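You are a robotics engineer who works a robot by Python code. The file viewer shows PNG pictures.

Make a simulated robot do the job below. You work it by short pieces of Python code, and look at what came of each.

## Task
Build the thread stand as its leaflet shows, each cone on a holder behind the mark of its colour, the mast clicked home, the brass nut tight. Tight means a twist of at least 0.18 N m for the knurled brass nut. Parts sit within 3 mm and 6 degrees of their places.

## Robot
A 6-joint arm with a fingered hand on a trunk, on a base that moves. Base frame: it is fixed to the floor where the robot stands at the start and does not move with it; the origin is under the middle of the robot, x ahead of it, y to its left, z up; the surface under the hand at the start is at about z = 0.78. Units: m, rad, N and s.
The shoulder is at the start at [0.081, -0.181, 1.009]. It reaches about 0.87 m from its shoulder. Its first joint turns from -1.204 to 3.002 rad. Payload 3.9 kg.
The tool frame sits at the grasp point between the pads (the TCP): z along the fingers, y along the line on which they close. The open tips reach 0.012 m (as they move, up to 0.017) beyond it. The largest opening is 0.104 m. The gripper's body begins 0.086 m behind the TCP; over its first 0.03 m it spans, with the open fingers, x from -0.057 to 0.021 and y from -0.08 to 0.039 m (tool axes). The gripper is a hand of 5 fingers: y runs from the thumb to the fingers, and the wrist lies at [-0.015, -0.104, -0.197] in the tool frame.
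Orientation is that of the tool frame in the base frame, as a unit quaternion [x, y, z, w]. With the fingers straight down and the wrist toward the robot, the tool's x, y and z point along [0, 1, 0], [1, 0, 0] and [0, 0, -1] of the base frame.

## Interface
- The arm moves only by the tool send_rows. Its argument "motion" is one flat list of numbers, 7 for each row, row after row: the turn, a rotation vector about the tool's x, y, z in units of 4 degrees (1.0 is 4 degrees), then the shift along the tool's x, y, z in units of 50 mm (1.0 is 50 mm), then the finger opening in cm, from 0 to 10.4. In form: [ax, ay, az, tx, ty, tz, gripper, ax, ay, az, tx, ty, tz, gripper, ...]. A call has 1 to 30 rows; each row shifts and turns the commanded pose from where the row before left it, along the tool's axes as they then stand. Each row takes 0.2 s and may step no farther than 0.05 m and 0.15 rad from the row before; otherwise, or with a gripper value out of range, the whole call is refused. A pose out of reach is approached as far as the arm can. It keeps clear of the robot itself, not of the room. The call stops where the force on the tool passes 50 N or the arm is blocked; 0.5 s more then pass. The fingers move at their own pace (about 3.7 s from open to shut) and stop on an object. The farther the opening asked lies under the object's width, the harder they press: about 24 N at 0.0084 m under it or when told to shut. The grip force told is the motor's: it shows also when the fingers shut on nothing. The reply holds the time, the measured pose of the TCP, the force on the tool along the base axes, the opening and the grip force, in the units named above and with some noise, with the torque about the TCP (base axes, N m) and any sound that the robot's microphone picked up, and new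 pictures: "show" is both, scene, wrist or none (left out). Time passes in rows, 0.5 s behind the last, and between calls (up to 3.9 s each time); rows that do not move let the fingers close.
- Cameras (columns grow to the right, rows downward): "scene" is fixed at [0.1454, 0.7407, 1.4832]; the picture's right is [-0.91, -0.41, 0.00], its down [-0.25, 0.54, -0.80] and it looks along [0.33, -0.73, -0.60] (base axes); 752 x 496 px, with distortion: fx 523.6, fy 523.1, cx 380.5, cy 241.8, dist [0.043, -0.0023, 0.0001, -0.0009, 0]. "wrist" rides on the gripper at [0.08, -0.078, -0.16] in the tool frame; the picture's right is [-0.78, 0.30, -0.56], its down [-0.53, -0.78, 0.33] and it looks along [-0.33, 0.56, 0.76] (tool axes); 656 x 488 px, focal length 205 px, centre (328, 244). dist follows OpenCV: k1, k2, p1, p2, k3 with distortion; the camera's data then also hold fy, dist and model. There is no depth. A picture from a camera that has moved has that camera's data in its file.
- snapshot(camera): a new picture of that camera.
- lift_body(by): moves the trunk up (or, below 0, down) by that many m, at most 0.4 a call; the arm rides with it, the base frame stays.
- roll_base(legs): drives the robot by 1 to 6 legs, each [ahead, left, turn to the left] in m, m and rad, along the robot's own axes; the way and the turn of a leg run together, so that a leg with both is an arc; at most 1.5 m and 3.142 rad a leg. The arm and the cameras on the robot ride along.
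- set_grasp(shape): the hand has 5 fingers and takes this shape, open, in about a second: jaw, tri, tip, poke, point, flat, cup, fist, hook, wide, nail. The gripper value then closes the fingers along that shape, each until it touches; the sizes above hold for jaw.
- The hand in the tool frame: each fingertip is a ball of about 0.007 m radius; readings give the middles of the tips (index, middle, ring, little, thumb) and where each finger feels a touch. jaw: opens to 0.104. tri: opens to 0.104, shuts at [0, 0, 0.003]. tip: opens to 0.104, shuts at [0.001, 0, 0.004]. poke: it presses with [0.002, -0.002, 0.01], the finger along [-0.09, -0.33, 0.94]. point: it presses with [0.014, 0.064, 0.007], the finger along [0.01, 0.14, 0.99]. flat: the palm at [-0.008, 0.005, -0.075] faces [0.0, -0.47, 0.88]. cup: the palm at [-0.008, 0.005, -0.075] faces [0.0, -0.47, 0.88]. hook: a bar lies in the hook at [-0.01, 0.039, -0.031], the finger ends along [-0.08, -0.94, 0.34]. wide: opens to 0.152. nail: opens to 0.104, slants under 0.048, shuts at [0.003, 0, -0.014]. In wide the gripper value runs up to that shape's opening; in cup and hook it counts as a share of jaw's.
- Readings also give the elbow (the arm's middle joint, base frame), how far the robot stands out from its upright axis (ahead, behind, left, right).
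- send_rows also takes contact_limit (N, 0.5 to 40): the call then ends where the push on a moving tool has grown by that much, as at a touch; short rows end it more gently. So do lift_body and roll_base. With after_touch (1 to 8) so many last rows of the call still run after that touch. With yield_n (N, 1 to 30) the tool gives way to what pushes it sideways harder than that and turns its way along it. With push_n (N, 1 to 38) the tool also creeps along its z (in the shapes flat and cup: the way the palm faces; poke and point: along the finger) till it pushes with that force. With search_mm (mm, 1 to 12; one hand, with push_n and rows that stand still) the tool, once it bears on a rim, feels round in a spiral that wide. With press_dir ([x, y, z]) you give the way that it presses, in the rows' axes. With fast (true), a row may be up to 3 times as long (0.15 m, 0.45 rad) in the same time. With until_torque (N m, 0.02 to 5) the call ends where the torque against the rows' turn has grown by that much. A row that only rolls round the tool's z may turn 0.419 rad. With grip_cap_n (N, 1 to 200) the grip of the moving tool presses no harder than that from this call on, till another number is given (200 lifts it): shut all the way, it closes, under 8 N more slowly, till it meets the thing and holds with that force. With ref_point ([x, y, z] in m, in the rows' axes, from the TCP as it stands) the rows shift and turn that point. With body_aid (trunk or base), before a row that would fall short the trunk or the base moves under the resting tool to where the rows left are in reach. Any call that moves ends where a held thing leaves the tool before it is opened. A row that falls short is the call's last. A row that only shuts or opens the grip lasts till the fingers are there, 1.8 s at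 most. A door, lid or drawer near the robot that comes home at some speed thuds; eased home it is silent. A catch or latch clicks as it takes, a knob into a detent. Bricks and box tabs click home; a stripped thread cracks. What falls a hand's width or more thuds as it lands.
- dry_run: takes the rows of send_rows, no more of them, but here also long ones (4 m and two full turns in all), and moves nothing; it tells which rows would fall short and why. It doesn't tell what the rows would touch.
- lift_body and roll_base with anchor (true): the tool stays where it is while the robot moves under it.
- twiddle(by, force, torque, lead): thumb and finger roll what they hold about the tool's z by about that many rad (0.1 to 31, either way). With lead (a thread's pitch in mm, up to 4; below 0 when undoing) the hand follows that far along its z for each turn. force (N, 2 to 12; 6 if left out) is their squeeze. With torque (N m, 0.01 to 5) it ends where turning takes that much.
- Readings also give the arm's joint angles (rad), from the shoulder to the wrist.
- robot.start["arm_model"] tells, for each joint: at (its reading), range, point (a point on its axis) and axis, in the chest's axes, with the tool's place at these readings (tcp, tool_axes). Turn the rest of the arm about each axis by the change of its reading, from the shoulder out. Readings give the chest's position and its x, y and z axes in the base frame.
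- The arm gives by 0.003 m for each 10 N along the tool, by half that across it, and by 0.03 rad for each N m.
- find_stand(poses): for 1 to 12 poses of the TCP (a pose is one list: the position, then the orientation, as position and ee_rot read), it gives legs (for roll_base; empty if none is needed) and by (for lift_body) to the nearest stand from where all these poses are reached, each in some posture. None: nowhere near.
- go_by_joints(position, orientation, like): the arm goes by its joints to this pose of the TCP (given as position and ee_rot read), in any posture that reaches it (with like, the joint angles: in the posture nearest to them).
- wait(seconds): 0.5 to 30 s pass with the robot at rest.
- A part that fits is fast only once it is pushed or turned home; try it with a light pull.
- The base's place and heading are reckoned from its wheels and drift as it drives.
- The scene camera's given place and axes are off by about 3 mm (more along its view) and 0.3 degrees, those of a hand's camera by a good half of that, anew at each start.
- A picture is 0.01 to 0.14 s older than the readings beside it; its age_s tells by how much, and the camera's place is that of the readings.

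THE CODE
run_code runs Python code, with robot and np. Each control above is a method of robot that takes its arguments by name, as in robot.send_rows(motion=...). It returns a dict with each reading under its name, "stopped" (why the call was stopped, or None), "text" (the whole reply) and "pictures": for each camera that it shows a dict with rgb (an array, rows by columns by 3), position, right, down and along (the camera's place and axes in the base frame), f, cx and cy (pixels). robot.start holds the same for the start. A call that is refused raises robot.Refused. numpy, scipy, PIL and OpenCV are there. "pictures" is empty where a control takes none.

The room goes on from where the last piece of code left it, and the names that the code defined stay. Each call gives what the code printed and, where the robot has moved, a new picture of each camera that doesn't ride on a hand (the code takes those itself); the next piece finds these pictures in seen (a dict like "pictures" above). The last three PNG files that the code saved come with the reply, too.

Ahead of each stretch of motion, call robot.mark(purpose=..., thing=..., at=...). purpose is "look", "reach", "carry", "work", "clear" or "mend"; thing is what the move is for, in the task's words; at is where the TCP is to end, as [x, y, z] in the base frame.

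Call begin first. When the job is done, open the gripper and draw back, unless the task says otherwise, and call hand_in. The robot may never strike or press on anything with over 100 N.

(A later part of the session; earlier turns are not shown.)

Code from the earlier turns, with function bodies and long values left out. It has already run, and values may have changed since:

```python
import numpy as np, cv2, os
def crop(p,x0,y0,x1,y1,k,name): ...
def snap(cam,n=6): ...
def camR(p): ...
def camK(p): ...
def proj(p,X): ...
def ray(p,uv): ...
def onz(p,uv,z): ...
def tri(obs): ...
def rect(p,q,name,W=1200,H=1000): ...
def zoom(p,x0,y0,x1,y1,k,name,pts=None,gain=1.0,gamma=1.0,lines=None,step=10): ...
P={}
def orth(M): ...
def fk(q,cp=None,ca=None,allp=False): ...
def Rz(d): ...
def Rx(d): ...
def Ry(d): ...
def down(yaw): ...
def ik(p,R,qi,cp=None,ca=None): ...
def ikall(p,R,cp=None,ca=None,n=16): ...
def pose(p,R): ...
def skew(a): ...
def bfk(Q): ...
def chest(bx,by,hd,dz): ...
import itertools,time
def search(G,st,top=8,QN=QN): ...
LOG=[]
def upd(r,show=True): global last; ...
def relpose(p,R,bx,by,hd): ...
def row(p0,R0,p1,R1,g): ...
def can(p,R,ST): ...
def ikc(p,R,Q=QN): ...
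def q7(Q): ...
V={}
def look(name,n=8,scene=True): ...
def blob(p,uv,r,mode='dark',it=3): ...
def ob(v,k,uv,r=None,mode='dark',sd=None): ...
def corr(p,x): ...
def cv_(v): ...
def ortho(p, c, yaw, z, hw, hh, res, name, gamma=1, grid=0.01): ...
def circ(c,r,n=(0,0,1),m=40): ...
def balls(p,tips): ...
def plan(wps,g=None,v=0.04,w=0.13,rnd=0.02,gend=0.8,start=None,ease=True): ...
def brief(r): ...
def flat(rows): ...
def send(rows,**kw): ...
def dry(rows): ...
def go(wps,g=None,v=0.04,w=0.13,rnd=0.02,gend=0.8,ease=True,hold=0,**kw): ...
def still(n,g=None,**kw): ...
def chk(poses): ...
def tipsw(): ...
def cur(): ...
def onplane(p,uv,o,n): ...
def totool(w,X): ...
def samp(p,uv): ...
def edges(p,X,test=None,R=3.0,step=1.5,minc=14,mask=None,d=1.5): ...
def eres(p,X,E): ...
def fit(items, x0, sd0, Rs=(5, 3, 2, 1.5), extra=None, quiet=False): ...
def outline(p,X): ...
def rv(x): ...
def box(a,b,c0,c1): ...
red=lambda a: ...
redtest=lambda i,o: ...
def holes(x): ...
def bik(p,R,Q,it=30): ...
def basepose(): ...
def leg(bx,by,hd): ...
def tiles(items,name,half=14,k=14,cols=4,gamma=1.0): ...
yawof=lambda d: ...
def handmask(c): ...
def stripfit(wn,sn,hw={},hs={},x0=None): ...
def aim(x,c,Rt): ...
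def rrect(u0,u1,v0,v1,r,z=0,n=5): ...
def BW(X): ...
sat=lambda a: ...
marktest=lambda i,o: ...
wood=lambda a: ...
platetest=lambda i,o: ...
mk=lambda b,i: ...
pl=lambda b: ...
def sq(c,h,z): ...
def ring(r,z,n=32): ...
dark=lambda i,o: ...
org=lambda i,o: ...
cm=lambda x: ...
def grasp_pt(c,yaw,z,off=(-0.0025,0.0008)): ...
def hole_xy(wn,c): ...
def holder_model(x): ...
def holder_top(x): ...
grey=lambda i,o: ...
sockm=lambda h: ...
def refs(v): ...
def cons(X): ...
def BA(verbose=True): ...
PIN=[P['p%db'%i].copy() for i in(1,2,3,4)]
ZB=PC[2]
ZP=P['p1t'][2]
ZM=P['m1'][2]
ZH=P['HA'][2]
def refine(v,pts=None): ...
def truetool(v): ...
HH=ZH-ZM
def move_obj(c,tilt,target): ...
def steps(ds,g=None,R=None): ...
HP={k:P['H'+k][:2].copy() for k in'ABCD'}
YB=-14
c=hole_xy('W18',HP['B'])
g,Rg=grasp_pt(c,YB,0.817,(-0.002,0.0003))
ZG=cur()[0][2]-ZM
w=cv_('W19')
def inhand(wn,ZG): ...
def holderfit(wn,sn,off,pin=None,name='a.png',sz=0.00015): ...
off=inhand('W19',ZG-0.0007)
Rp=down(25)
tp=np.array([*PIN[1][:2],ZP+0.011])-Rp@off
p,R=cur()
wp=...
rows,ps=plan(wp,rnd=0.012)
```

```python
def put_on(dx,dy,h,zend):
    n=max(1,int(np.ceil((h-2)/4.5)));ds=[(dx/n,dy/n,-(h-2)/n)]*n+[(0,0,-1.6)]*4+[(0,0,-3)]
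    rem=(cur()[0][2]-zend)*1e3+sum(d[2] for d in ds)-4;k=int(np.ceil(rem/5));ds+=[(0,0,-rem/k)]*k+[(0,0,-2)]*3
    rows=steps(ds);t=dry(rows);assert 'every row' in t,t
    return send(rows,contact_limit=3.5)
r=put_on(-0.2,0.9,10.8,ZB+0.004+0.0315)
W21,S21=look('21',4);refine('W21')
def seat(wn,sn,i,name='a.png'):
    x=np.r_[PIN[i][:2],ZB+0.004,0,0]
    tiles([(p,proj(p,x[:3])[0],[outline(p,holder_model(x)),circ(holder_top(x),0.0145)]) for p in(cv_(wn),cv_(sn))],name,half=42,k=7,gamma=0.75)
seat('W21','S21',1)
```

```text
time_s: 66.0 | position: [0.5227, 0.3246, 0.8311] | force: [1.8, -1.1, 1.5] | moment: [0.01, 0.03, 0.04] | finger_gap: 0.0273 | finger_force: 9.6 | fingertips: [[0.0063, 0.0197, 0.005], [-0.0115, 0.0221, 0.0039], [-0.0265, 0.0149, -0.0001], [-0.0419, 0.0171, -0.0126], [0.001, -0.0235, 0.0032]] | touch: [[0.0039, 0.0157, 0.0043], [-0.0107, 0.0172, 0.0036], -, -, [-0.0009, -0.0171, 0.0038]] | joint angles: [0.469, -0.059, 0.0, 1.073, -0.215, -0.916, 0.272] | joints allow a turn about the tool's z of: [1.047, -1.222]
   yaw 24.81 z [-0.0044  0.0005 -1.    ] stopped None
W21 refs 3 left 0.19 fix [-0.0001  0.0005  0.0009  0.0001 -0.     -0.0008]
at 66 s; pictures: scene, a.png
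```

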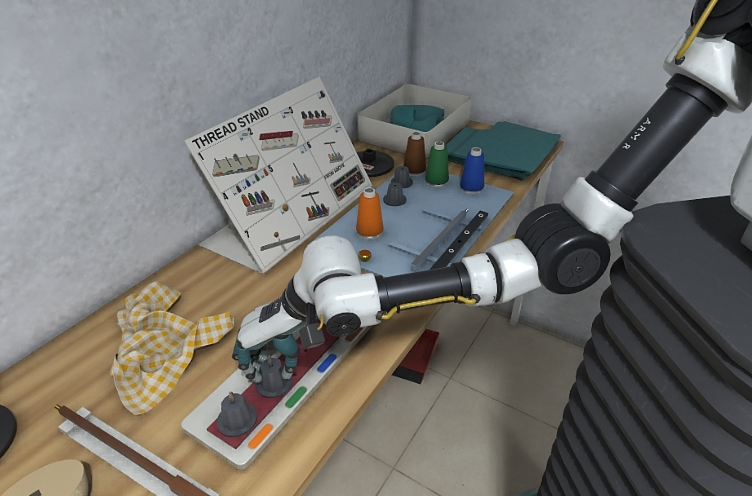

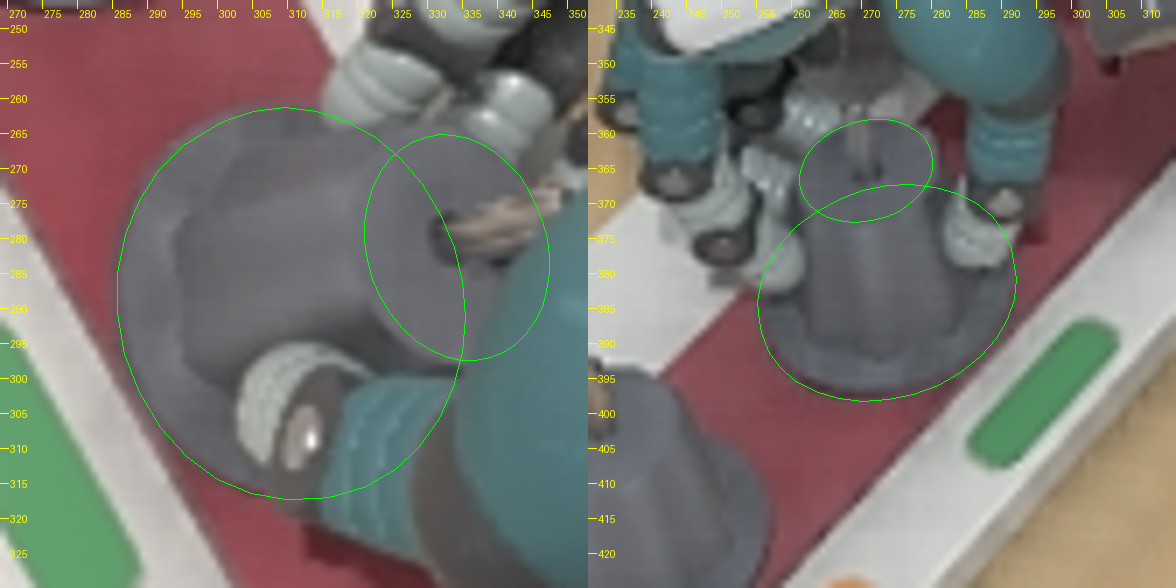

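```python
robot.mark(purpose='clear',thing='second holder',at=[0.523,0.324,0.90])
still(1,4.9)
ys=[-60,-45,-30,-15]
GB={'HC':([*HP['C'],0.817],ys[1:]),'HCh':([*HP['C'],0.87],ys[1:]),'HD':([*HP['D'],0.817],[-8]),'HDh':([HP['D'][0],HP['D'][1]+0.01,0.86],[-8]),'over':([0.575,-0.2,0.945],ys),
'p3':([0.514,0.24,0.83],[10,25,40]),'p3h':([0.514,0.24,0.965],[10,25,40,55]),'p4h':([0.504,0.16,0.965],[10,25,40])}
GC={'br':([0.586,-0.446,0.87],ys),'brh':([0.586,-0.43,0.90],ys),'gr':([0.511,-0.418,0.87],ys),'grh':([0.515,-0.40,0.90],ys),'bl':([0.417,-0.424,0.87],[-90,-75]+ys),'blh':([0.44,-0.41,0.89],[-90,-75]+ys),'via':([0.48,-0.22,0.91],ys+[-75]),'via2':([0.48,-0.12,0.92],ys+[-75])}
GD={'p2h':([0.525,0.32,0.962],[25,40,55,70])}
GE={'p1h':([0.535,0.399,0.962],[25,40,55,70]),'p1':([0.535,0.399,0.888],[25,40,55,70])}
st=list(itertools.product(np.arange(-0.14,0.04,0.02),np.arange(-0.08,0.24,0.02),np.arange(10,48,3),[0]))
search(GB,st,top=3);search({**GB,**GC},st,top=4);search({**GB,**GC,**GD},st,top=4);search({**GB,**GC,**GD,**GE},st,top=4)
```

```text
time_s: 68.1 | position: [0.5212, 0.3232, 0.8306] | force: [-0.5, 0.3, -0.6] | mean force: [0.6, -0.23, 0.49] | moment: [0.02, 0.0, -0.02] | finger_gap: 0.0495 | finger_force: 0.0 | fingertips: [[0.0066, 0.0313, 0.0039], [-0.0119, 0.0316, 0.0043], [-0.0271, 0.0316, -0.0009], [-0.0417, 0.0343, -0.0125], [0.0003, -0.0333, 0.0036]] | joint angles: [0.466, -0.058, 0.0, 1.077, -0.211, -0.915, 0.272] | joints allow a turn about the tool's z of: [1.222, -1.222]
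   yaw 24.81 z [-0.0034  0.0022 -1.    ] stopped None
['HC', 'HCh', 'HD', 'HDh', 'over', 'p3', 'p3h', 'p4h']
[-0.08 -0.04 37.    0.  ] [0.41 0.37 0.24 0.24 0.36 0.23 0.27 0.26] [1, 0, 0, 0, 1, 2, 3, 2]
[-0.08 -0.06 40.    0.  ] [0.4  0.36 0.24 0.22 0.34 0.24 0.3  0.31] [1, 0, 0, 0, 2, 2, 3, 2]
[-0.08 -0.02 37.    0.  ] [0.39 0.35 0.22 0.22 0.36 0.24 0.3  0.31] [1, 0, 0, 0, 1, 2, 3, 2]
['HC', 'HCh', 'HD', 'HDh', 'over', 'p3', 'p3h', 'p4h', 'br', 'brh', 'gr', 'grh', 'bl', 'blh', 'via', 'via2']
[-0.1  0.  31.   0. ] [0.36 0.38 0.18 0.25 0.41 0.2  0.25 0.27 0.21 0.25 0.29 0.26 0.21 0.22 0.37 0.44] [1, 1, 0, 0, 1, 2, 3, 2, 2, 1, 0, 0, 0, 0, 1, 2]
[-0.1  -0.02 34.    0.  ] [0.37 0.38 0.21 0.25 0.41 0.19 0.27 0.31 0.24 0.25 0.26 0.23 0.17 0.18 0.35 0.44] [1, 1, 0, 0, 1, 2, 3, 2, 1, 1, 0, 0, 0, 0, 1, 2]
[-0.08 -0.04 34.    0.  ] [0.42 0.4  0.26 0.28 0.4  0.16 0.18 0.16 0.27 0.27 0.25 0.21 0.16 0.17 0.35 0.42] [1, 1, 0, 0, 2, 2, 3, 2, 1, 0, 0, 0, 0, 0, 1, 2]
[-0.08  0.02 31.    0.  ] [0.38 0.37 0.2  0.24 0.4  0.15 0.21 0.22 0.23 0.24 0.25 0.21 0.15 0.16 0.32 0.41] [1, 1, 0, 0, 1, 2, 3, 2, 1, 1, 0, 0, 0, 0, 1, 2]
['HC', 'HCh', 'HD', 'HDh', 'over', 'p3', 'p3h', 'p4h', 'br', 'brh', 'gr', 'grh', 'bl', 'blh', 'via', 'via2', 'p2h']
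[-0.1  -0.02 34.    0.  ] [0.37 0.38 0.21 0.25 0.41 0.19 0.27 0.31 0.24 0.25 0.26 0.23 0.17 0.18 0.35 0.44 0.16] [1, 1, 0, 0, 1, 2, 3, 2, 1, 1, 0, 0, 0, 0, 1, 2, 1]
[-0.08  0.02 31.    0.  ] [0.38 0.37 0.2  0.24 0.4  0.15 0.21 0.22 0.23 0.24 0.25 0.21 0.15 0.16 0.32 0.41 0.21] [1, 1, 0, 0, 1, 2, 3, 2, 1, 1, 0, 0, 0, 0, 1, 2, 3]
[-0.1   0.02 31.    0.  ] [0.34 0.37 0.15 0.22 0.4  0.24 0.28 0.32 0.18 0.23 0.27 0.25 0.19 0.2  0.35 0.42 0.19] [1, 1, 0, 0, 1, 2, 3, 2, 2, 1, 0, 0, 0, 0, 1, 2, 2]
[-0.1  0.  34.   0. ] [0.36 0.36 0.18 0.23 0.39 0.26 0.3  0.37 0.21 0.23 0.25 0.2  0.15 0.15 0.33 0.41 0.21] [1, 1, 0, 0, 1, 2, 3, 2, 1, 1, 0, 0, 0, 0, 1, 2, 2]
['HC', 'HCh', 'HD', 'HDh', 'over', 'p3', 'p3h', 'p4h', 'br', 'brh', 'gr', 'grh', 'bl', 'blh', 'via', 'via2', 'p2h', 'p1h', 'p1']
[-0.06  0.1  28.    0.  ] [0.33 0.34 0.09 0.18 0.36 0.09 0.24 0.36 0.13 0.19 0.23 0.17 0.09 0.1  0.27 0.36 0.21 0.14 0.08] [0, 0, 0, 0, 0, 2, 3, 2, 1, 1, 0, 0, 0, 0, 0, 1, 3, 3, 2]
[-0.06  0.08 28.    0.  ] [0.35 0.36 0.14 0.2  0.36 0.05 0.17 0.26 0.18 0.22 0.24 0.18 0.11 0.12 0.3  0.35 0.17 0.12 0.  ] [1, 0, 0, 0, 1, 2, 3, 2, 1, 1, 0, 0, 0, 0, 0, 2, 3, 3, 1]
[-0.06  0.1  25.    0.  ] [ 0.33  0.36  0.04  0.19  0.39  0.02  0.14  0.23  0.1   0.2   0.26  0.23  0.18  0.18  0.33  0.38  0.12  0.07 -0.  ] [1, 0, 0, 0, 0, 2, 3, 2, 1, 1, 0, 0, 0, 0, 0, 1, 3, 3, 2]
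[-0.04  0.14 25.    0.  ] [ 0.33  0.33 -0.01  0.16  0.35  0.05  0.18  0.38  0.    0.17  0.23  0.18  0.11  0.1   0.26  0.33  0.14  0.01  0.06] [0, 0, 0, 0, 0, 2, 3, 2, 1, 1, 0, 0, 0, 0, 4, 1, 3, 3, 3]
at 68 s; pictures: scene
```

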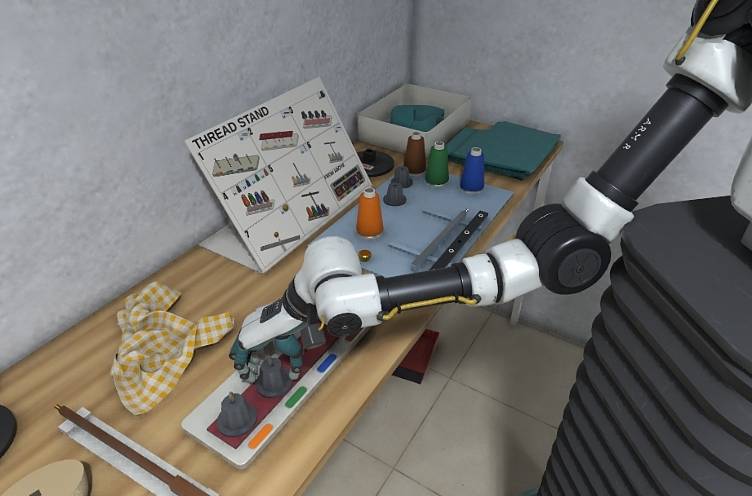

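```python
GB['HD']=([*HP['D'],0.818],[7]);GB['HDh']=([HP['D'][0],HP['D'][1]+0.01,0.855],[7])
GC['gr']=([0.511,-0.418,0.87],[-75]);GC['grh']=([0.515,-0.41,0.915],[-75]);GC['blh']=([0.42,-0.42,0.915],[-105,-90,-75])
search({**GB,**GC,**GD},st,top=6)
w=cv_('W2');print(tri([(cv_('S0'),(427,132)),(w,(329.5,399))]),tri([(cv_('S0'),(357.5,114)),(w,(365,362))]))
```

```text
['HC', 'HCh', 'HD', 'HDh', 'over', 'p3', 'p3h', 'p4h', 'br', 'brh', 'gr', 'grh', 'bl', 'blh', 'via', 'via2', 'p2h']
[-0.1  0.  31.   0. ] [0.36 0.38 0.12 0.2  0.41 0.2  0.25 0.27 0.21 0.25 0.28 0.25 0.21 0.16 0.37 0.44 0.14] [1, 1, 0, 0, 1, 2, 3, 2, 2, 1, 0, 0, 0, 0, 1, 2, 2]
[-0.08 -0.02 31.    0.  ] [0.41 0.41 0.2  0.24 0.42 0.11 0.13 0.11 0.27 0.28 0.3  0.25 0.2  0.13 0.38 0.45 0.11] [1, 1, 0, 0, 1, 2, 3, 2, 1, 1, 0, 0, 0, 0, 1, 2, 2]
[-0.08  0.   31.    0.  ] [0.4  0.39 0.18 0.22 0.42 0.13 0.17 0.16 0.25 0.26 0.28 0.23 0.17 0.1  0.35 0.43 0.16] [1, 1, 0, 0, 1, 2, 3, 2, 1, 1, 0, 0, 0, 0, 1, 2, 3]
[-0.1  -0.02 34.    0.  ] [0.37 0.38 0.16 0.21 0.41 0.19 0.27 0.31 0.24 0.25 0.27 0.22 0.17 0.1  0.35 0.44 0.16] [1, 1, 0, 0, 1, 2, 3, 2, 1, 1, 0, 0, 0, 0, 1, 2, 1]
[-0.08  0.04 28.    0.  ] [0.36 0.38 0.08 0.18 0.41 0.1  0.16 0.19 0.2  0.24 0.28 0.25 0.2  0.14 0.35 0.42 0.19] [1, 1, 0, 0, 1, 2, 3, 2, 1, 1, 0, 0, 0, 0, 1, 2, 3]
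[-0.08  0.02 28.    0.  ] [0.38 0.4  0.14 0.21 0.43 0.08 0.12 0.12 0.23 0.26 0.29 0.26 0.21 0.16 0.37 0.44 0.17] [1, 1, 0, 0, 1, 2, 3, 2, 1, 1, 0, 0, 0, 0, 1, 2, 3]
(array([ 0.5522, -0.4474,  0.9062]), [array([1.4, 0.4]), array([ 0.7, -1.2])]) (array([ 0.7578, -0.4806,  0.9006]), [array([4.8, 2.1]), array([ 2.1, -3.1])])
at 68 s; pictures: none, as the robot has not moved
```

```python
sc_=cv_('S0');X=onz(sc_,(358.3,141),0.782);hs=np.linspace(0.03,0.15,121);h=hs[np.argmin([abs(proj(sc_,X+[0,0,h])[0][1]-114) for h in hs])];print(X,h,[onz(sc_,uv,0.782+h) for uv in[(427,132),(471,96)]],onz(cv_('W2'),(329.5,399),0.782+h))
p,R=cur()
YC=-15;g,Rg=grasp_pt(HP['C'],YC,0.817,(-0.002,0.0003))
robot.mark(purpose='reach',thing='third holder',at=[float(v) for v in g])
go([(p+[0,0,0.075],R),((0.55,0.14,0.932),down(14))],4.9,rnd=0.013)
brief(upd(robot.roll_base(legs=[leg(-0.088,0.0,31.8)]),False));print(basepose())
wp=[((0.575,-0.19,0.935),down(-10)),(g+[0,0.008,0.09],Rg),g+[0,0,0.035]]
rows,ps=plan(wp,4.9,rnd=0.013);print(len(rows),chk(ps))
go(wp,4.9,rnd=0.013)
W22=look('22',4,False);w=cv_('W22')
c=hole_xy('W22',HP['C'])
zoom(w,230,170,430,370,4,'a.png',lines=[circ([*c,ZH],0.0145),circ([*c,ZM],0.0287)],gamma=0.75)
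assert np.linalg.norm(c-HP['C'])<0.003
g,Rg=grasp_pt(c,YC,0.817,(-0.0015,0.0003))
r=go([(g+[0,0,0.015],Rg),g],v=0.012,rnd=0.004)
still(2,2.0,grip_cap_n=10);ZG=cur()[0][2]-ZM
W23=look('23',4,False);w=cv_('W23')
zoom(w,260,200,400,340,5,'b.png',gamma=0.75)
```

```text
[ 0.8112 -0.5571  0.782 ] 0.086 [array([ 0.5835, -0.5268,  0.868 ]), array([ 0.5504, -0.8325,  0.868 ])] [ 0.562 -0.473  0.868]
time_s: 70.2 | position: [0.5506, 0.1398, 0.9297] | force: [-0.7, 0.0, -1.1] | moment: [0.04, 0.02, 0.02] | finger_gap: 0.0494 | finger_force: 0.0 | fingertips: [[0.0066, 0.0313, 0.0039], [-0.0119, 0.0316, 0.0043], [-0.0271, 0.0316, -0.0009], [-0.0417, 0.0343, -0.0125], [0.0003, -0.0333, 0.0036]] | joint angles: [0.248, 0.353, 0.0, 1.646, 0.11, -1.288, 0.393] | joints allow a turn about the tool's z of: [2.094, -1.92]
   yaw 14.38 z [ 0.0016 -0.0012 -1.    ] stopped None
time_s: 72.8 | position: [0.5522, -0.0582, 0.9299] | force: [0.6, 0.5, 0.6] | moment: [-0.03, 0.01, -0.02] | finger_gap: 0.0494 | finger_force: 0.0 | fingertips: [[0.0066, 0.0313, 0.0039], [-0.0119, 0.0316, 0.0043], [-0.0271, 0.0316, -0.0009], [-0.0417, 0.0343, -0.0125], [0.0003, -0.0333, 0.0036]] | joint angles: [0.25, 0.353, 0.0, 1.646, 0.108, -1.288, 0.391]
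   yaw 10.39 z [ 0.0031 -0.0026 -1.    ] stopped None
(np.float64(-0.08835676855244748), np.float64(-0.0008407084978946239), np.float64(0.5551861060709821))
10 ([0.115, 0.112, 0.107, 0.101, 0.095, 0.09, 0.086, 0.09, 0.092, 0.092], array([ 0.04,  0.72,  1.31,  0.26, -0.92,  0.83]))
time_s: 75.3 | position: [0.5742, -0.2868, 0.8515] | force: [-0.5, -0.4, 0.3] | moment: [0.01, 0.02, 0.02] | finger_gap: 0.0494 | finger_force: 0.1 | fingertips: [[0.0066, 0.0313, 0.0039], [-0.0119, 0.0316, 0.0043], [-0.0271, 0.0316, -0.0009], [-0.0417, 0.0343, -0.0125], [0.0003, -0.0333, 0.0036]] | joint angles: [0.023, 0.724, 0.0, 1.333, 0.257, -0.935, 0.85] | joints allow a turn about the tool's z of: [1.396, -1.396]
   yaw -14.86 z [ 0.  0. -1.] stopped None
hole seen at [ 0.5749 -0.2885  0.8279] expected [ 0.5754 -0.2878]
time_s: 76.6 | position: [0.5758, -0.2869, 0.8164] | force: [-0.7, -0.4, -1.1] | moment: [0.02, -0.01, 0.01] | finger_gap: 0.0494 | finger_force: 0.1 | fingertips: [[0.0066, 0.0313, 0.0039], [-0.0119, 0.0316, 0.0043], [-0.0271, 0.0316, -0.0009], [-0.0417, 0.0343, -0.0125], [0.0003, -0.0333, 0.0036]] | joint angles: [0.077, 0.656, 0.0, 1.194, 0.211, -0.841, 0.805] | joints allow a turn about the tool's z of: [1.222, -1.222]
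   yaw -14.86 z [ 0.  0. -1.] stopped None
time_s: 77.6 | position: [0.5762, -0.2866, 0.8169] | force: [0.0, 0.3, 0.1] | mean force: [-0.04, -0.03, 0.27] | moment: [0.03, 0.02, 0.01] | finger_gap: 0.0316 | finger_force: 10.0 | fingertips: [[0.006, 0.0237, 0.0041], [-0.011, 0.0232, 0.0037], [-0.0268, 0.019, 0.001], [-0.0439, 0.022, -0.0125], [0.001, -0.0214, 0.0025]] | touch: [[0.0037, 0.0193, 0.0051], [-0.0089, 0.0188, 0.0034], -, -, [-0.0011, -0.017, 0.0034]] | joint angles: [0.079, 0.656, 0.0, 1.192, 0.209, -0.843, 0.805] | joints allow a turn about the tool's z of: [1.222, -1.222]
   yaw -14.86 z [ 0.  0. -1.] stopped None
at 78 s; pictures: scene, a.png, b.png
```

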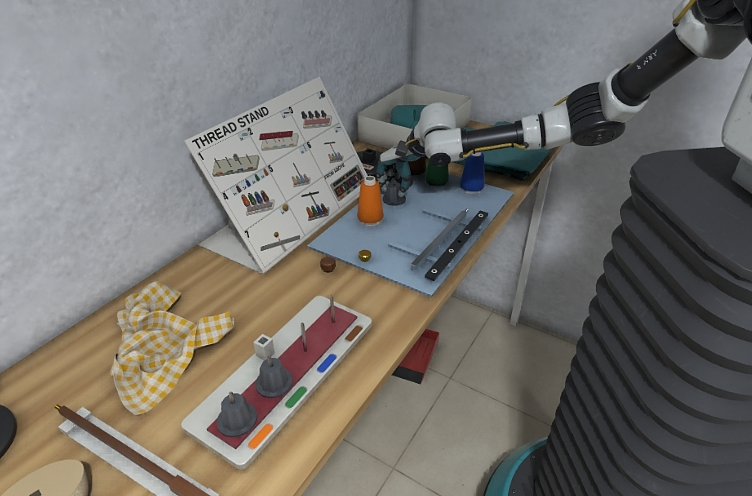

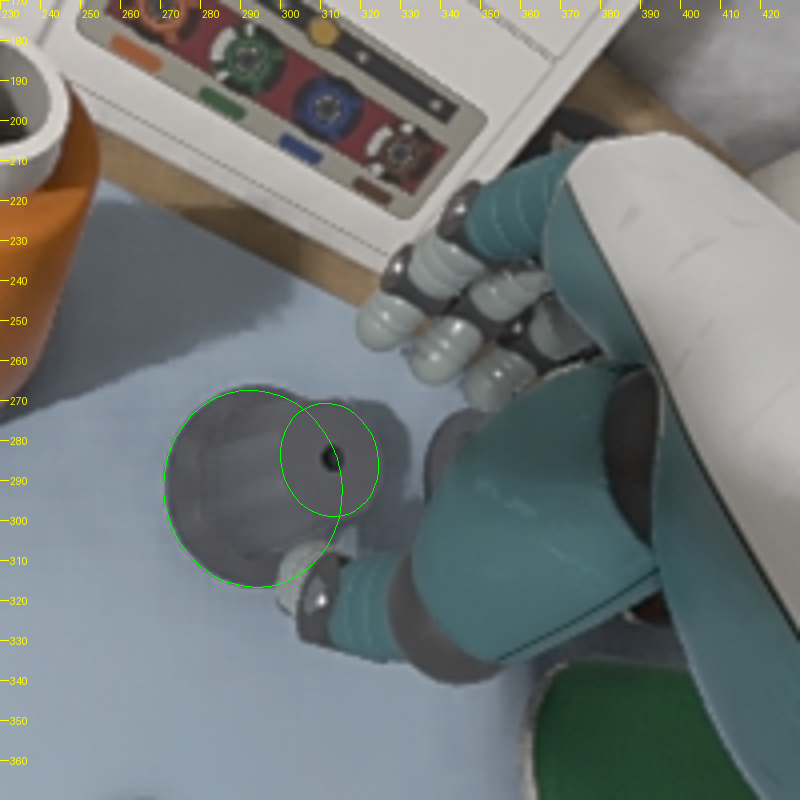

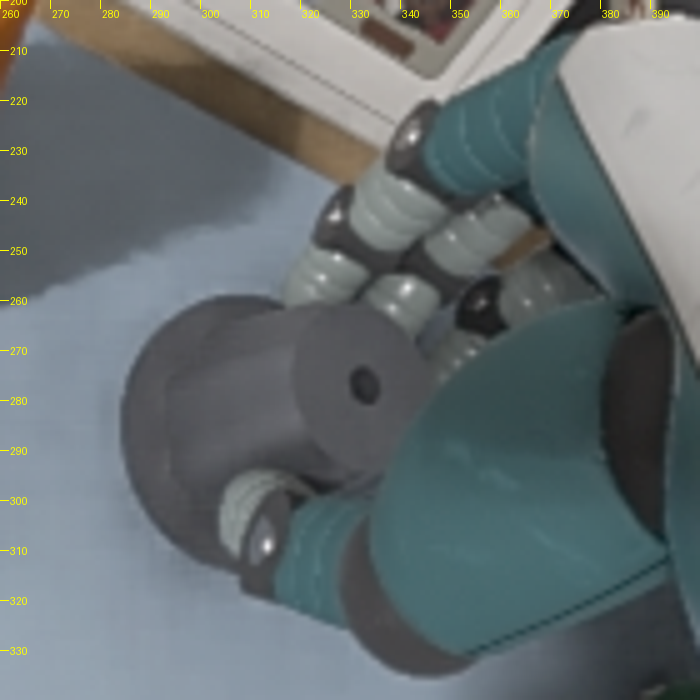

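```python
V['S23']=snap('scene',6);V['W23b']=dict(V['W23'],rgb=snap('wrist',4)['rgb'])
zoom(cv_('S23'),310,110,490,280,6,'a.png',pts=[P['or']])
zoom(cv_('W23b'),0,0,656,488,2,'b.png',step=50,pts=[P['or']])
zoom(cv_('W22'),0,0,656,488,2,'c.png',step=50,pts=[P['or']])
print(np.round([q[0] for q in ps],3))
for l in LOG[-6:]: print(l['text'].replace('\n',' | ')[-420:],'\n')
print(onz(cv_('S23'),(370,179),P['or'][2]))
```

```text
[[ 0.554 -0.071  0.93 ]
 [ 0.559 -0.099  0.931]
 [ 0.565 -0.134  0.933]
 [ 0.571 -0.168  0.934]
 [ 0.575 -0.202  0.931]
 [ 0.575 -0.236  0.92 ]
 [ 0.576 -0.268  0.909]
 [ 0.576 -0.281  0.881]
 [ 0.576 -0.285  0.86 ]
 [ 0.576 -0.286  0.852]]
s: [0.466, -0.058, 0.0, 1.077, -0.211, -0.915, 0.272] | elbow: [0.1546, 0.1314, 1.0568] | joints allow a turn about the tool's z of: [1.222, -1.222] | trunk travel left (down, up): [-0.442, 0.015] | robot x, y, heading: [-0.0884, 0.1562, 0.621] | stands out: [0.66, 0.322, 0.289, 0.285] | chest position: [-0.1115, 0.1373, 1.339] | chest axes: [[0.8139, 0.581, -0.0022], [-0.581, 0.8139, 0.0019], [0.0029, -0.0003, 1.0]] 

ngles: [0.248, 0.353, 0.0, 1.646, 0.11, -1.288, 0.393] | elbow: [0.1763, -0.015, 1.0466] | joints allow a turn about the tool's z of: [2.094, -1.92] | trunk travel left (down, up): [-0.442, 0.015] | robot x, y, heading: [-0.0884, 0.1562, 0.621] | stands out: [0.573, 0.322, 0.289, 0.453] | chest position: [-0.1108, 0.1368, 1.339] | chest axes: [[0.8139, 0.581, -0.0017], [-0.581, 0.8139, 0.003], [0.0031, -0.0015, 1.0]] 

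, 0.0343, -0.0125], [0.0003, -0.0333, 0.0036]] | joint angles: [0.25, 0.353, 0.0, 1.646, 0.108, -1.288, 0.391] | elbow: [0.1654, -0.1893, 1.048] | trunk travel left (down, up): [-0.442, 0.015] | robot x, y, heading: [-0.0835, -0.001, 0.555] | stands out: [0.574, 0.296, 0.284, 0.453] | chest position: [-0.1105, -0.0194, 1.3387] | chest axes: [[0.8498, 0.5271, -0.0018], [-0.5271, 0.8498, 0.0027], [0.003, -0.0014, 1.0]] 

: [0.023, 0.724, 0.0, 1.333, 0.257, -0.935, 0.85] | elbow: [0.1616, -0.3177, 1.095] | joints allow a turn about the tool's z of: [1.396, -1.396] | trunk travel left (down, up): [-0.442, 0.015] | robot x, y, heading: [-0.0835, -0.0009, 0.555] | stands out: [0.462, 0.296, 0.284, 0.661] | chest position: [-0.1088, -0.0207, 1.3392] | chest axes: [[0.8498, 0.5271, -0.0011], [-0.5271, 0.8498, 0.004], [0.003, -0.0028, 1.0]] 

.077, 0.656, 0.0, 1.194, 0.211, -0.841, 0.805] | elbow: [0.1634, -0.2934, 1.0803] | joints allow a turn about the tool's z of: [1.222, -1.222] | trunk travel left (down, up): [-0.442, 0.015] | robot x, y, heading: [-0.0835, -0.0009, 0.555] | stands out: [0.463, 0.296, 0.284, 0.663] | chest position: [-0.1087, -0.0204, 1.3392] | chest axes: [[0.8498, 0.5271, -0.0012], [-0.5271, 0.8498, 0.0039], [0.0031, -0.0026, 1.0]] 

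 [0.079, 0.656, 0.0, 1.192, 0.209, -0.843, 0.805] | elbow: [0.1667, -0.2923, 1.079] | joints allow a turn about the tool's z of: [1.222, -1.222] | trunk travel left (down, up): [-0.442, 0.015] | robot x, y, heading: [-0.0835, -0.0009, 0.555] | stands out: [0.46, 0.296, 0.284, 0.66] | chest position: [-0.1089, -0.0204, 1.3392] | chest axes: [[0.8498, 0.5271, -0.0011], [-0.5271, 0.8498, 0.0038], [0.0029, -0.0026, 1.0]] 

[ 0.5929 -0.1829  0.8965]
at 78 s; pictures: a.png, b.png, c.png
```

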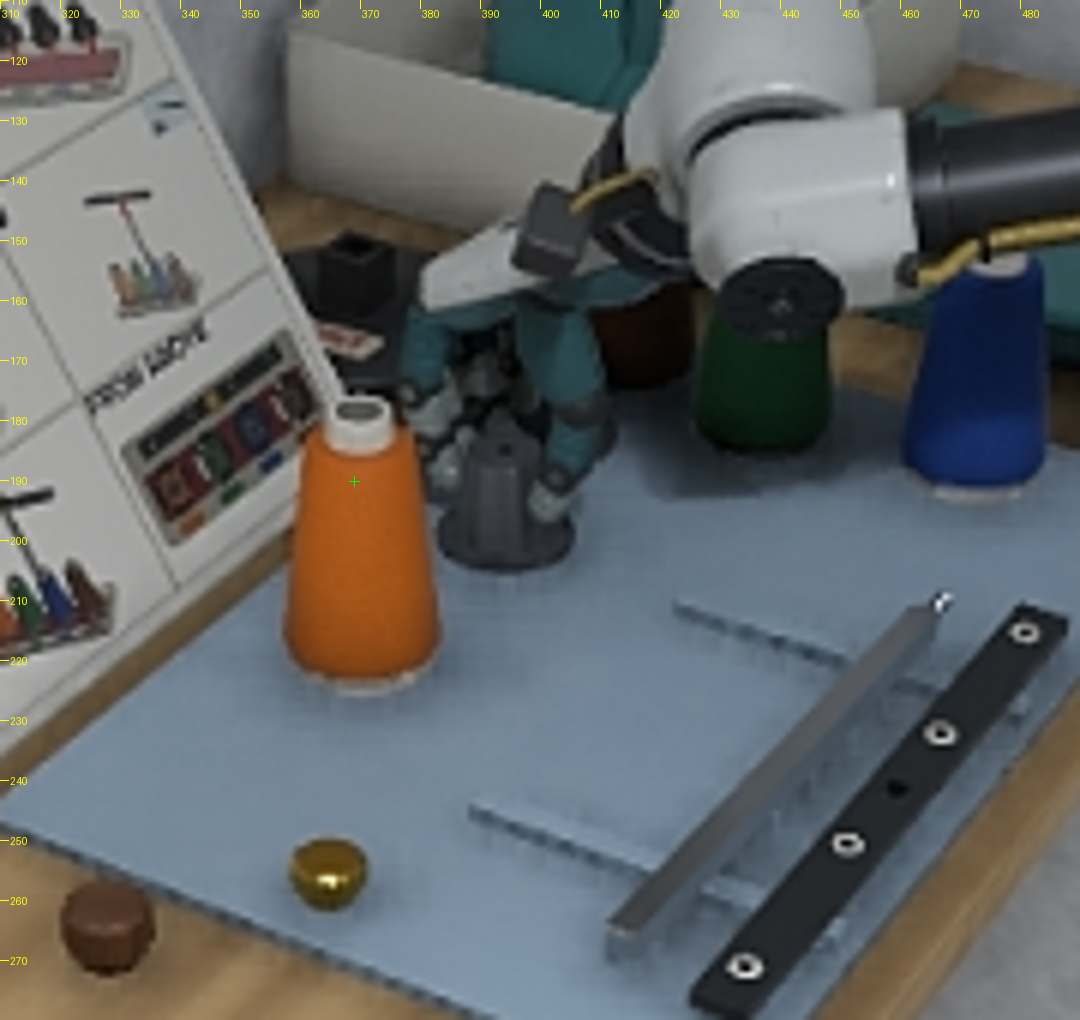

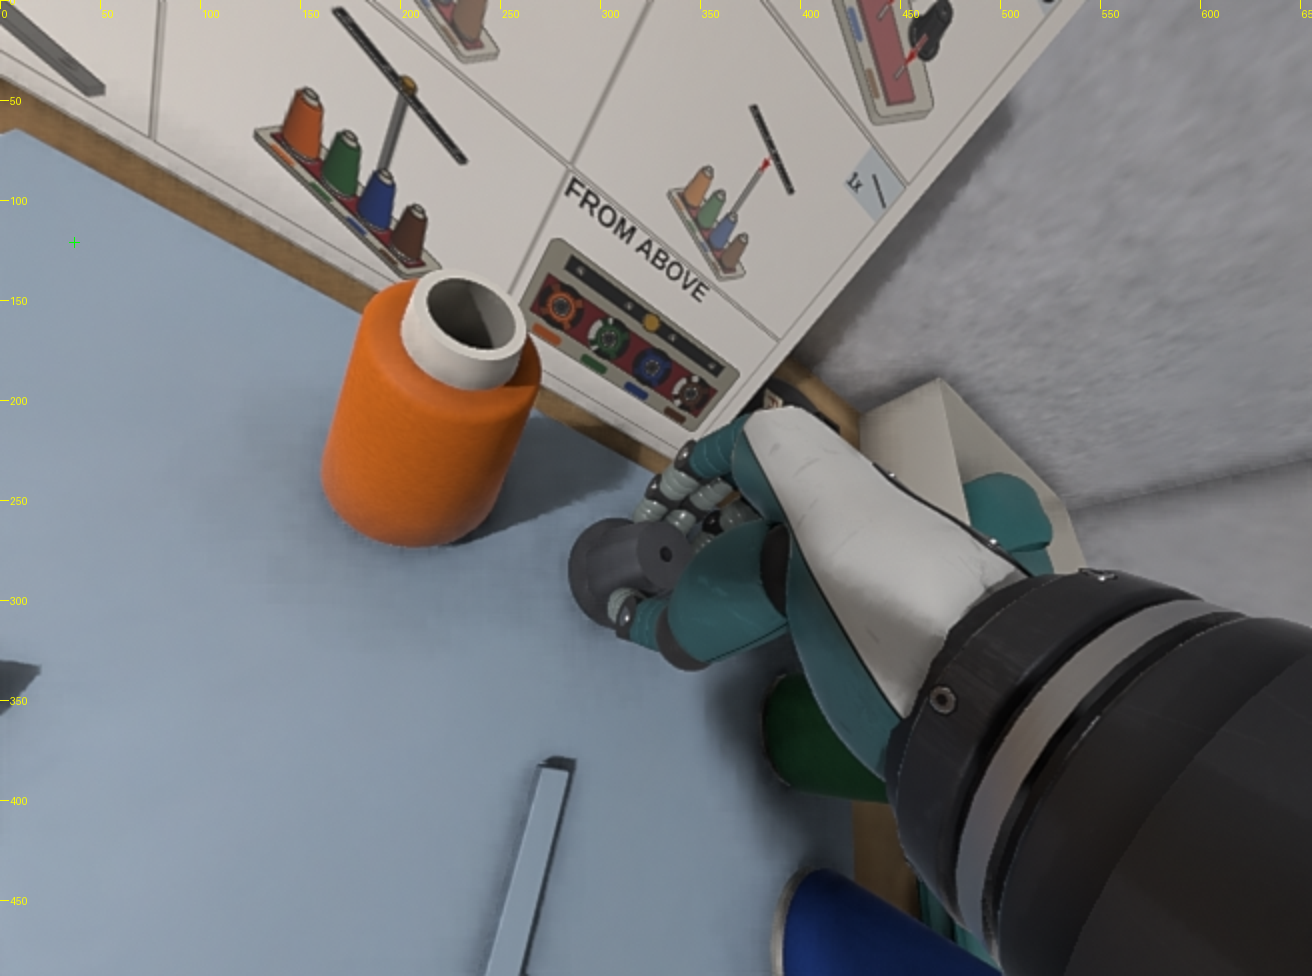

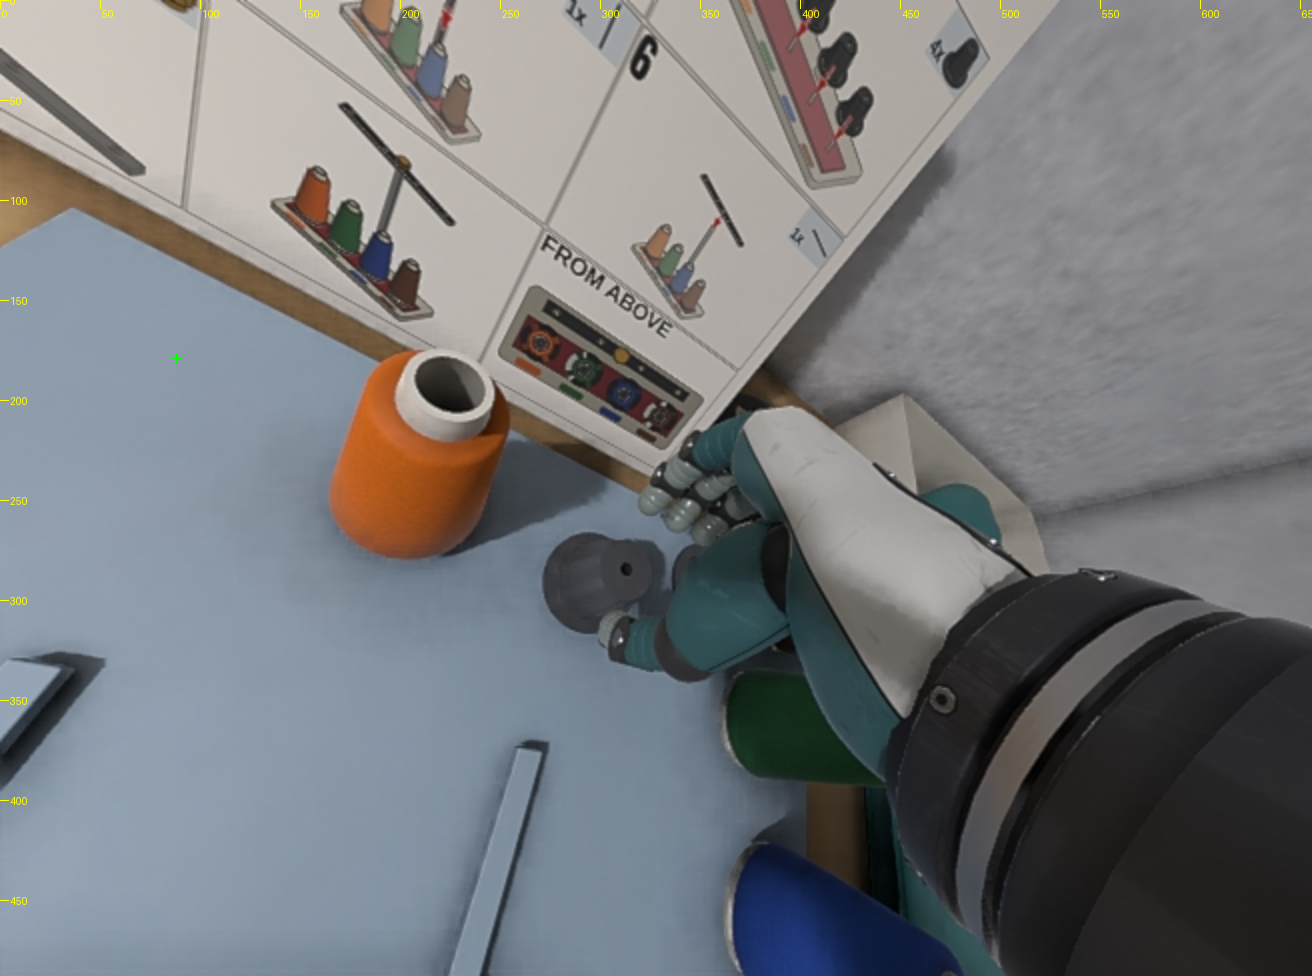

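```python
off=inhand('W23',ZG-0.0007)
Rp=down(28);tp=np.array([*PIN[2][:2],ZP+0.011])-Rp@off
p,R=cur()
wp=[(p+[0,0.0,0.035],R),((0.49,-0.225,0.91),down(-12)),((0.485,-0.1,0.935),down(0)),(tp+[0.0,-0.04,0.014],down(25)),(tp,Rp)]
rows,ps=plan(wp,rnd=0.012);print(len(rows),chk(ps),dry(rows))
robot.mark(purpose='carry',thing='third holder',at=[float(tp[0]),float(tp[1]),0.831])
go(wp,rnd=0.012)
W24,S24=look('24',4);refine('W24');x=holderfit('W24','S24',off,PIN[2])
```

```text
in hand [-0.0024  0.0037  0.0314] [332.8199 277.2917]
18 ([0.091, 0.094, 0.091, 0.078, 0.069, 0.077, 0.085, 0.093, 0.103, 0.111, 0.117, 0.12, 0.122, 0.121, 0.118, 0.109, 0.1, 0.097], array([ 0.62, -0.25,  1.03, -0.34, -1.03,  0.22])) every row is in reach
time_s: 81.7 | position: [0.5116, 0.2419, 0.9079] | force: [0.5, 0.0, 0.4] | moment: [-0.02, 0.02, 0.02] | finger_gap: 0.032 | finger_force: 10.0 | fingertips: [[0.0071, 0.023, 0.004], [-0.011, 0.0232, 0.0033], [-0.0284, 0.0171, 0.0006], [-0.0432, 0.0189, -0.0117], [0.0008, -0.0215, 0.0014]] | touch: [[0.0044, 0.0178, 0.0038], [-0.0094, 0.0185, 0.0041], -, -, [-0.0007, -0.017, 0.0031]] | joint angles: [0.63, -0.246, 0.0, 1.028, -0.337, -1.038, 0.227] | joints allow a turn about the tool's z of: [0.0, -1.222]
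   yaw 27.74 z [-0.0027 -0.0007 -1.    ] stopped None
W24 refs 5 left 0.34 fix [-0.0003 -0.0005  0.001   0.0019 -0.0003  0.0005]
  edges [(29, 0.18), (24, 0.14)]
holder bottom [0.5147 0.2405 0.8771] tilt [-1.2699  0.0715] in tool [-0.0032  0.001   0.0301]
  bottom-pin [ 0.3  0.2 12.1] top-pin [0.3 1.1] | top by wrist [1.3 0.8] by scene [0.9 0.4]
at 82 s; pictures: scene, a.png
```

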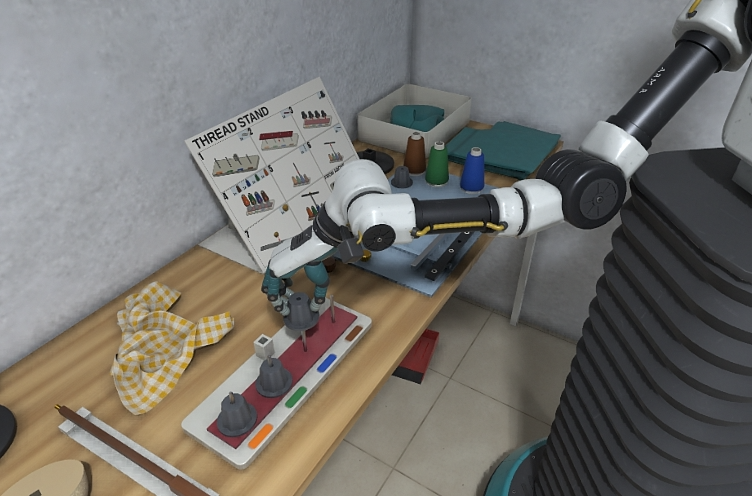

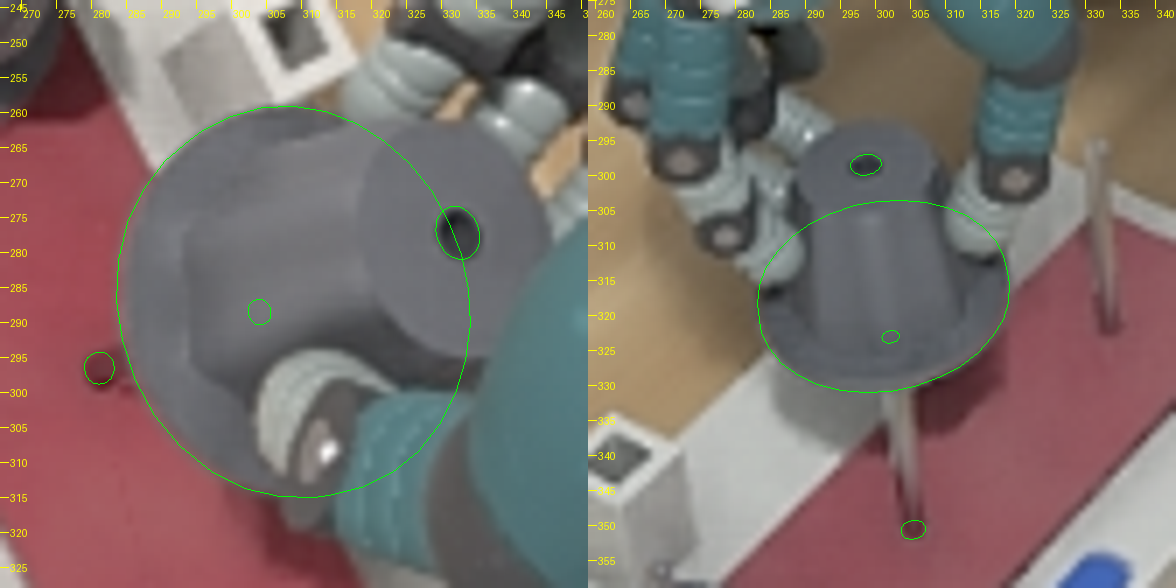

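```python
r=put_on(-0.5,0.0,11.5,ZB+0.004+0.0307)
if r['position'][2]<0.833:
    robot.mark(purpose='clear',thing='third holder',at=[0.512,0.242,0.90]);still(1,4.5)
W25,S25=look('25',4);refine('W25');seat('W25','S25',2)
```

```text
time_s: 87.0 | position: [0.5127, 0.2404, 0.8299] | force: [0.6, 0.7, 0.7] | moment: [0.05, -0.04, -0.03] | finger_gap: 0.0306 | finger_force: 10.6 | fingertips: [[0.0057, 0.0225, 0.003], [-0.0108, 0.0218, 0.0039], [-0.0284, 0.0171, 0.0006], [-0.0432, 0.0189, -0.0117], [0.0006, -0.0223, 0.003]] | touch: [[0.0041, 0.017, 0.0039], [-0.0092, 0.0173, 0.0034], -, -, [-0.0012, -0.0182, 0.0044]] | joint angles: [0.658, -0.215, 0.0, 0.716, -0.375, -0.766, 0.335] | joints allow a turn about the tool's z of: [0.698, -0.873] | stopped in row 23: the force on the tool changed by as much as was asked; the commanded pose now lies on the row's line, as far along as the tool got
   yaw 27.74 z [-0.0027 -0.0007 -1.    ] stopped stopped in row 23: the force on the tool changed by as much as was asked; the commanded pose now lies on the row's line, as far along as the tool got
time_s: 88.1 | position: [0.5106, 0.2405, 0.8299] | force: [-0.3, -0.2, 0.3] | mean force: [0.42, 0.04, 0.45] | moment: [0.02, 0.01, 0.03] | finger_gap: 0.0452 | finger_force: 0.1 | fingertips: [[0.0059, 0.0302, 0.0041], [-0.0114, 0.0302, 0.0042], [-0.0271, 0.0298, 0.0015], [-0.0429, 0.0317, -0.0113], [0.0003, -0.031, 0.0028]] | joint angles: [0.654, -0.216, 0.0, 0.716, -0.377, -0.764, 0.337] | joints allow a turn about the tool's z of: [0.698, -0.873]
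   yaw 27.74 z [-0.0027 -0.0007 -1.    ] stopped None
W25 refs 4 left 0.32 fix [-0.0013 -0.0002  0.0012  0.001  -0.0015 -0.0006]
at 88 s; pictures: scene, a.png
```

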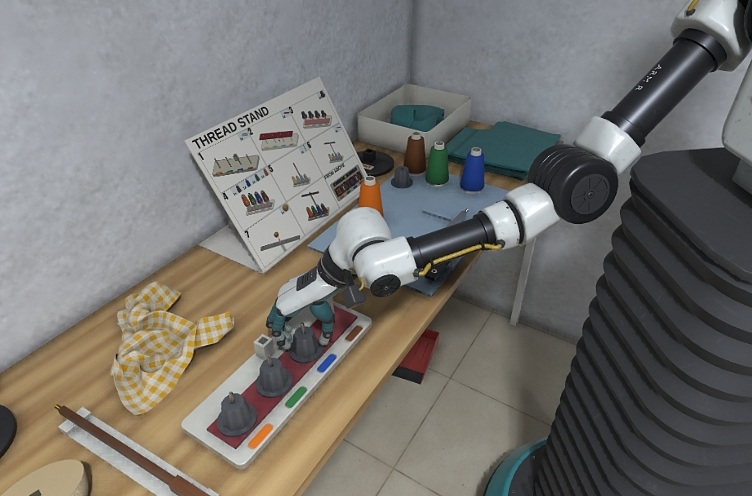

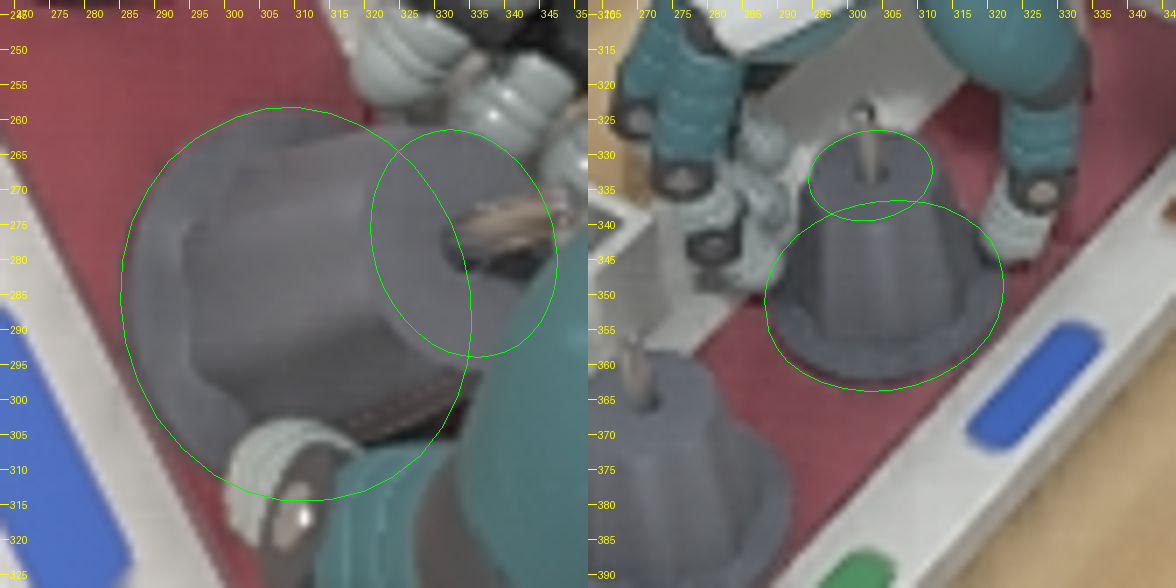

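```python
YD=8;g,Rg=grasp_pt(HP['D'],YD,0.819,(-0.0015,0.0003))
p,R=cur()
wp=[(p+[0.002,-0.002,0.072],R),((0.495,-0.1,0.93),down(8)),((0.503,-0.235,0.905),down(0)),((0.578,-0.32,0.875),down(7)),(g+[0,0,0.036],Rg)]
rows,ps=plan(wp,4.9,rnd=0.013);print(len(rows),chk(ps),dry(rows))
robot.mark(purpose='reach',thing='fourth holder',at=[float(v) for v in g])
go(wp,4.9,rnd=0.013)
W26,S26=look('26',4);w=cv_('W26')
c=hole_xy('W26',HP['D'])
zoom(w,230,170,480,420,3.5,'a.png',lines=[circ([*c,ZH],0.0145),circ([*c,ZM],0.0287)],gamma=0.75)
```

```text
21 ([0.073, 0.087, 0.101, 0.112, 0.119, 0.122, 0.122, 0.12, 0.115, 0.109, 0.1, 0.09, 0.082, 0.073, 0.062, 0.062, 0.066, 0.064, 0.057, 0.051, 0.049], array([ 0.07,  0.93,  1.03,  1.  , -0.68, -0.04])) every row is in reach
time_s: 93.5 | position: [0.5945, -0.3719, 0.8561] | force: [-0.2, 0.3, 0.2] | moment: [-0.03, 0.01, 0.01] | finger_gap: 0.0477 | finger_force: 0.1 | fingertips: [[0.0065, 0.0312, 0.004], [-0.0116, 0.0318, 0.0044], [-0.0271, 0.0325, 0.0007], [-0.0424, 0.0339, -0.0127], [0.0002, -0.0315, 0.0027]] | joint angles: [0.047, 0.939, 0.0, 1.075, 0.97, -0.681, 0.01] | joints allow a turn about the tool's z of: [1.571, -0.349]
   yaw 8.11 z [-0.0004  0.0056 -1.    ] stopped None
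hole seen at [ 0.5933 -0.375   0.8279] expected [ 0.5923 -0.3744]
at 93 s; pictures: scene, a.png
```

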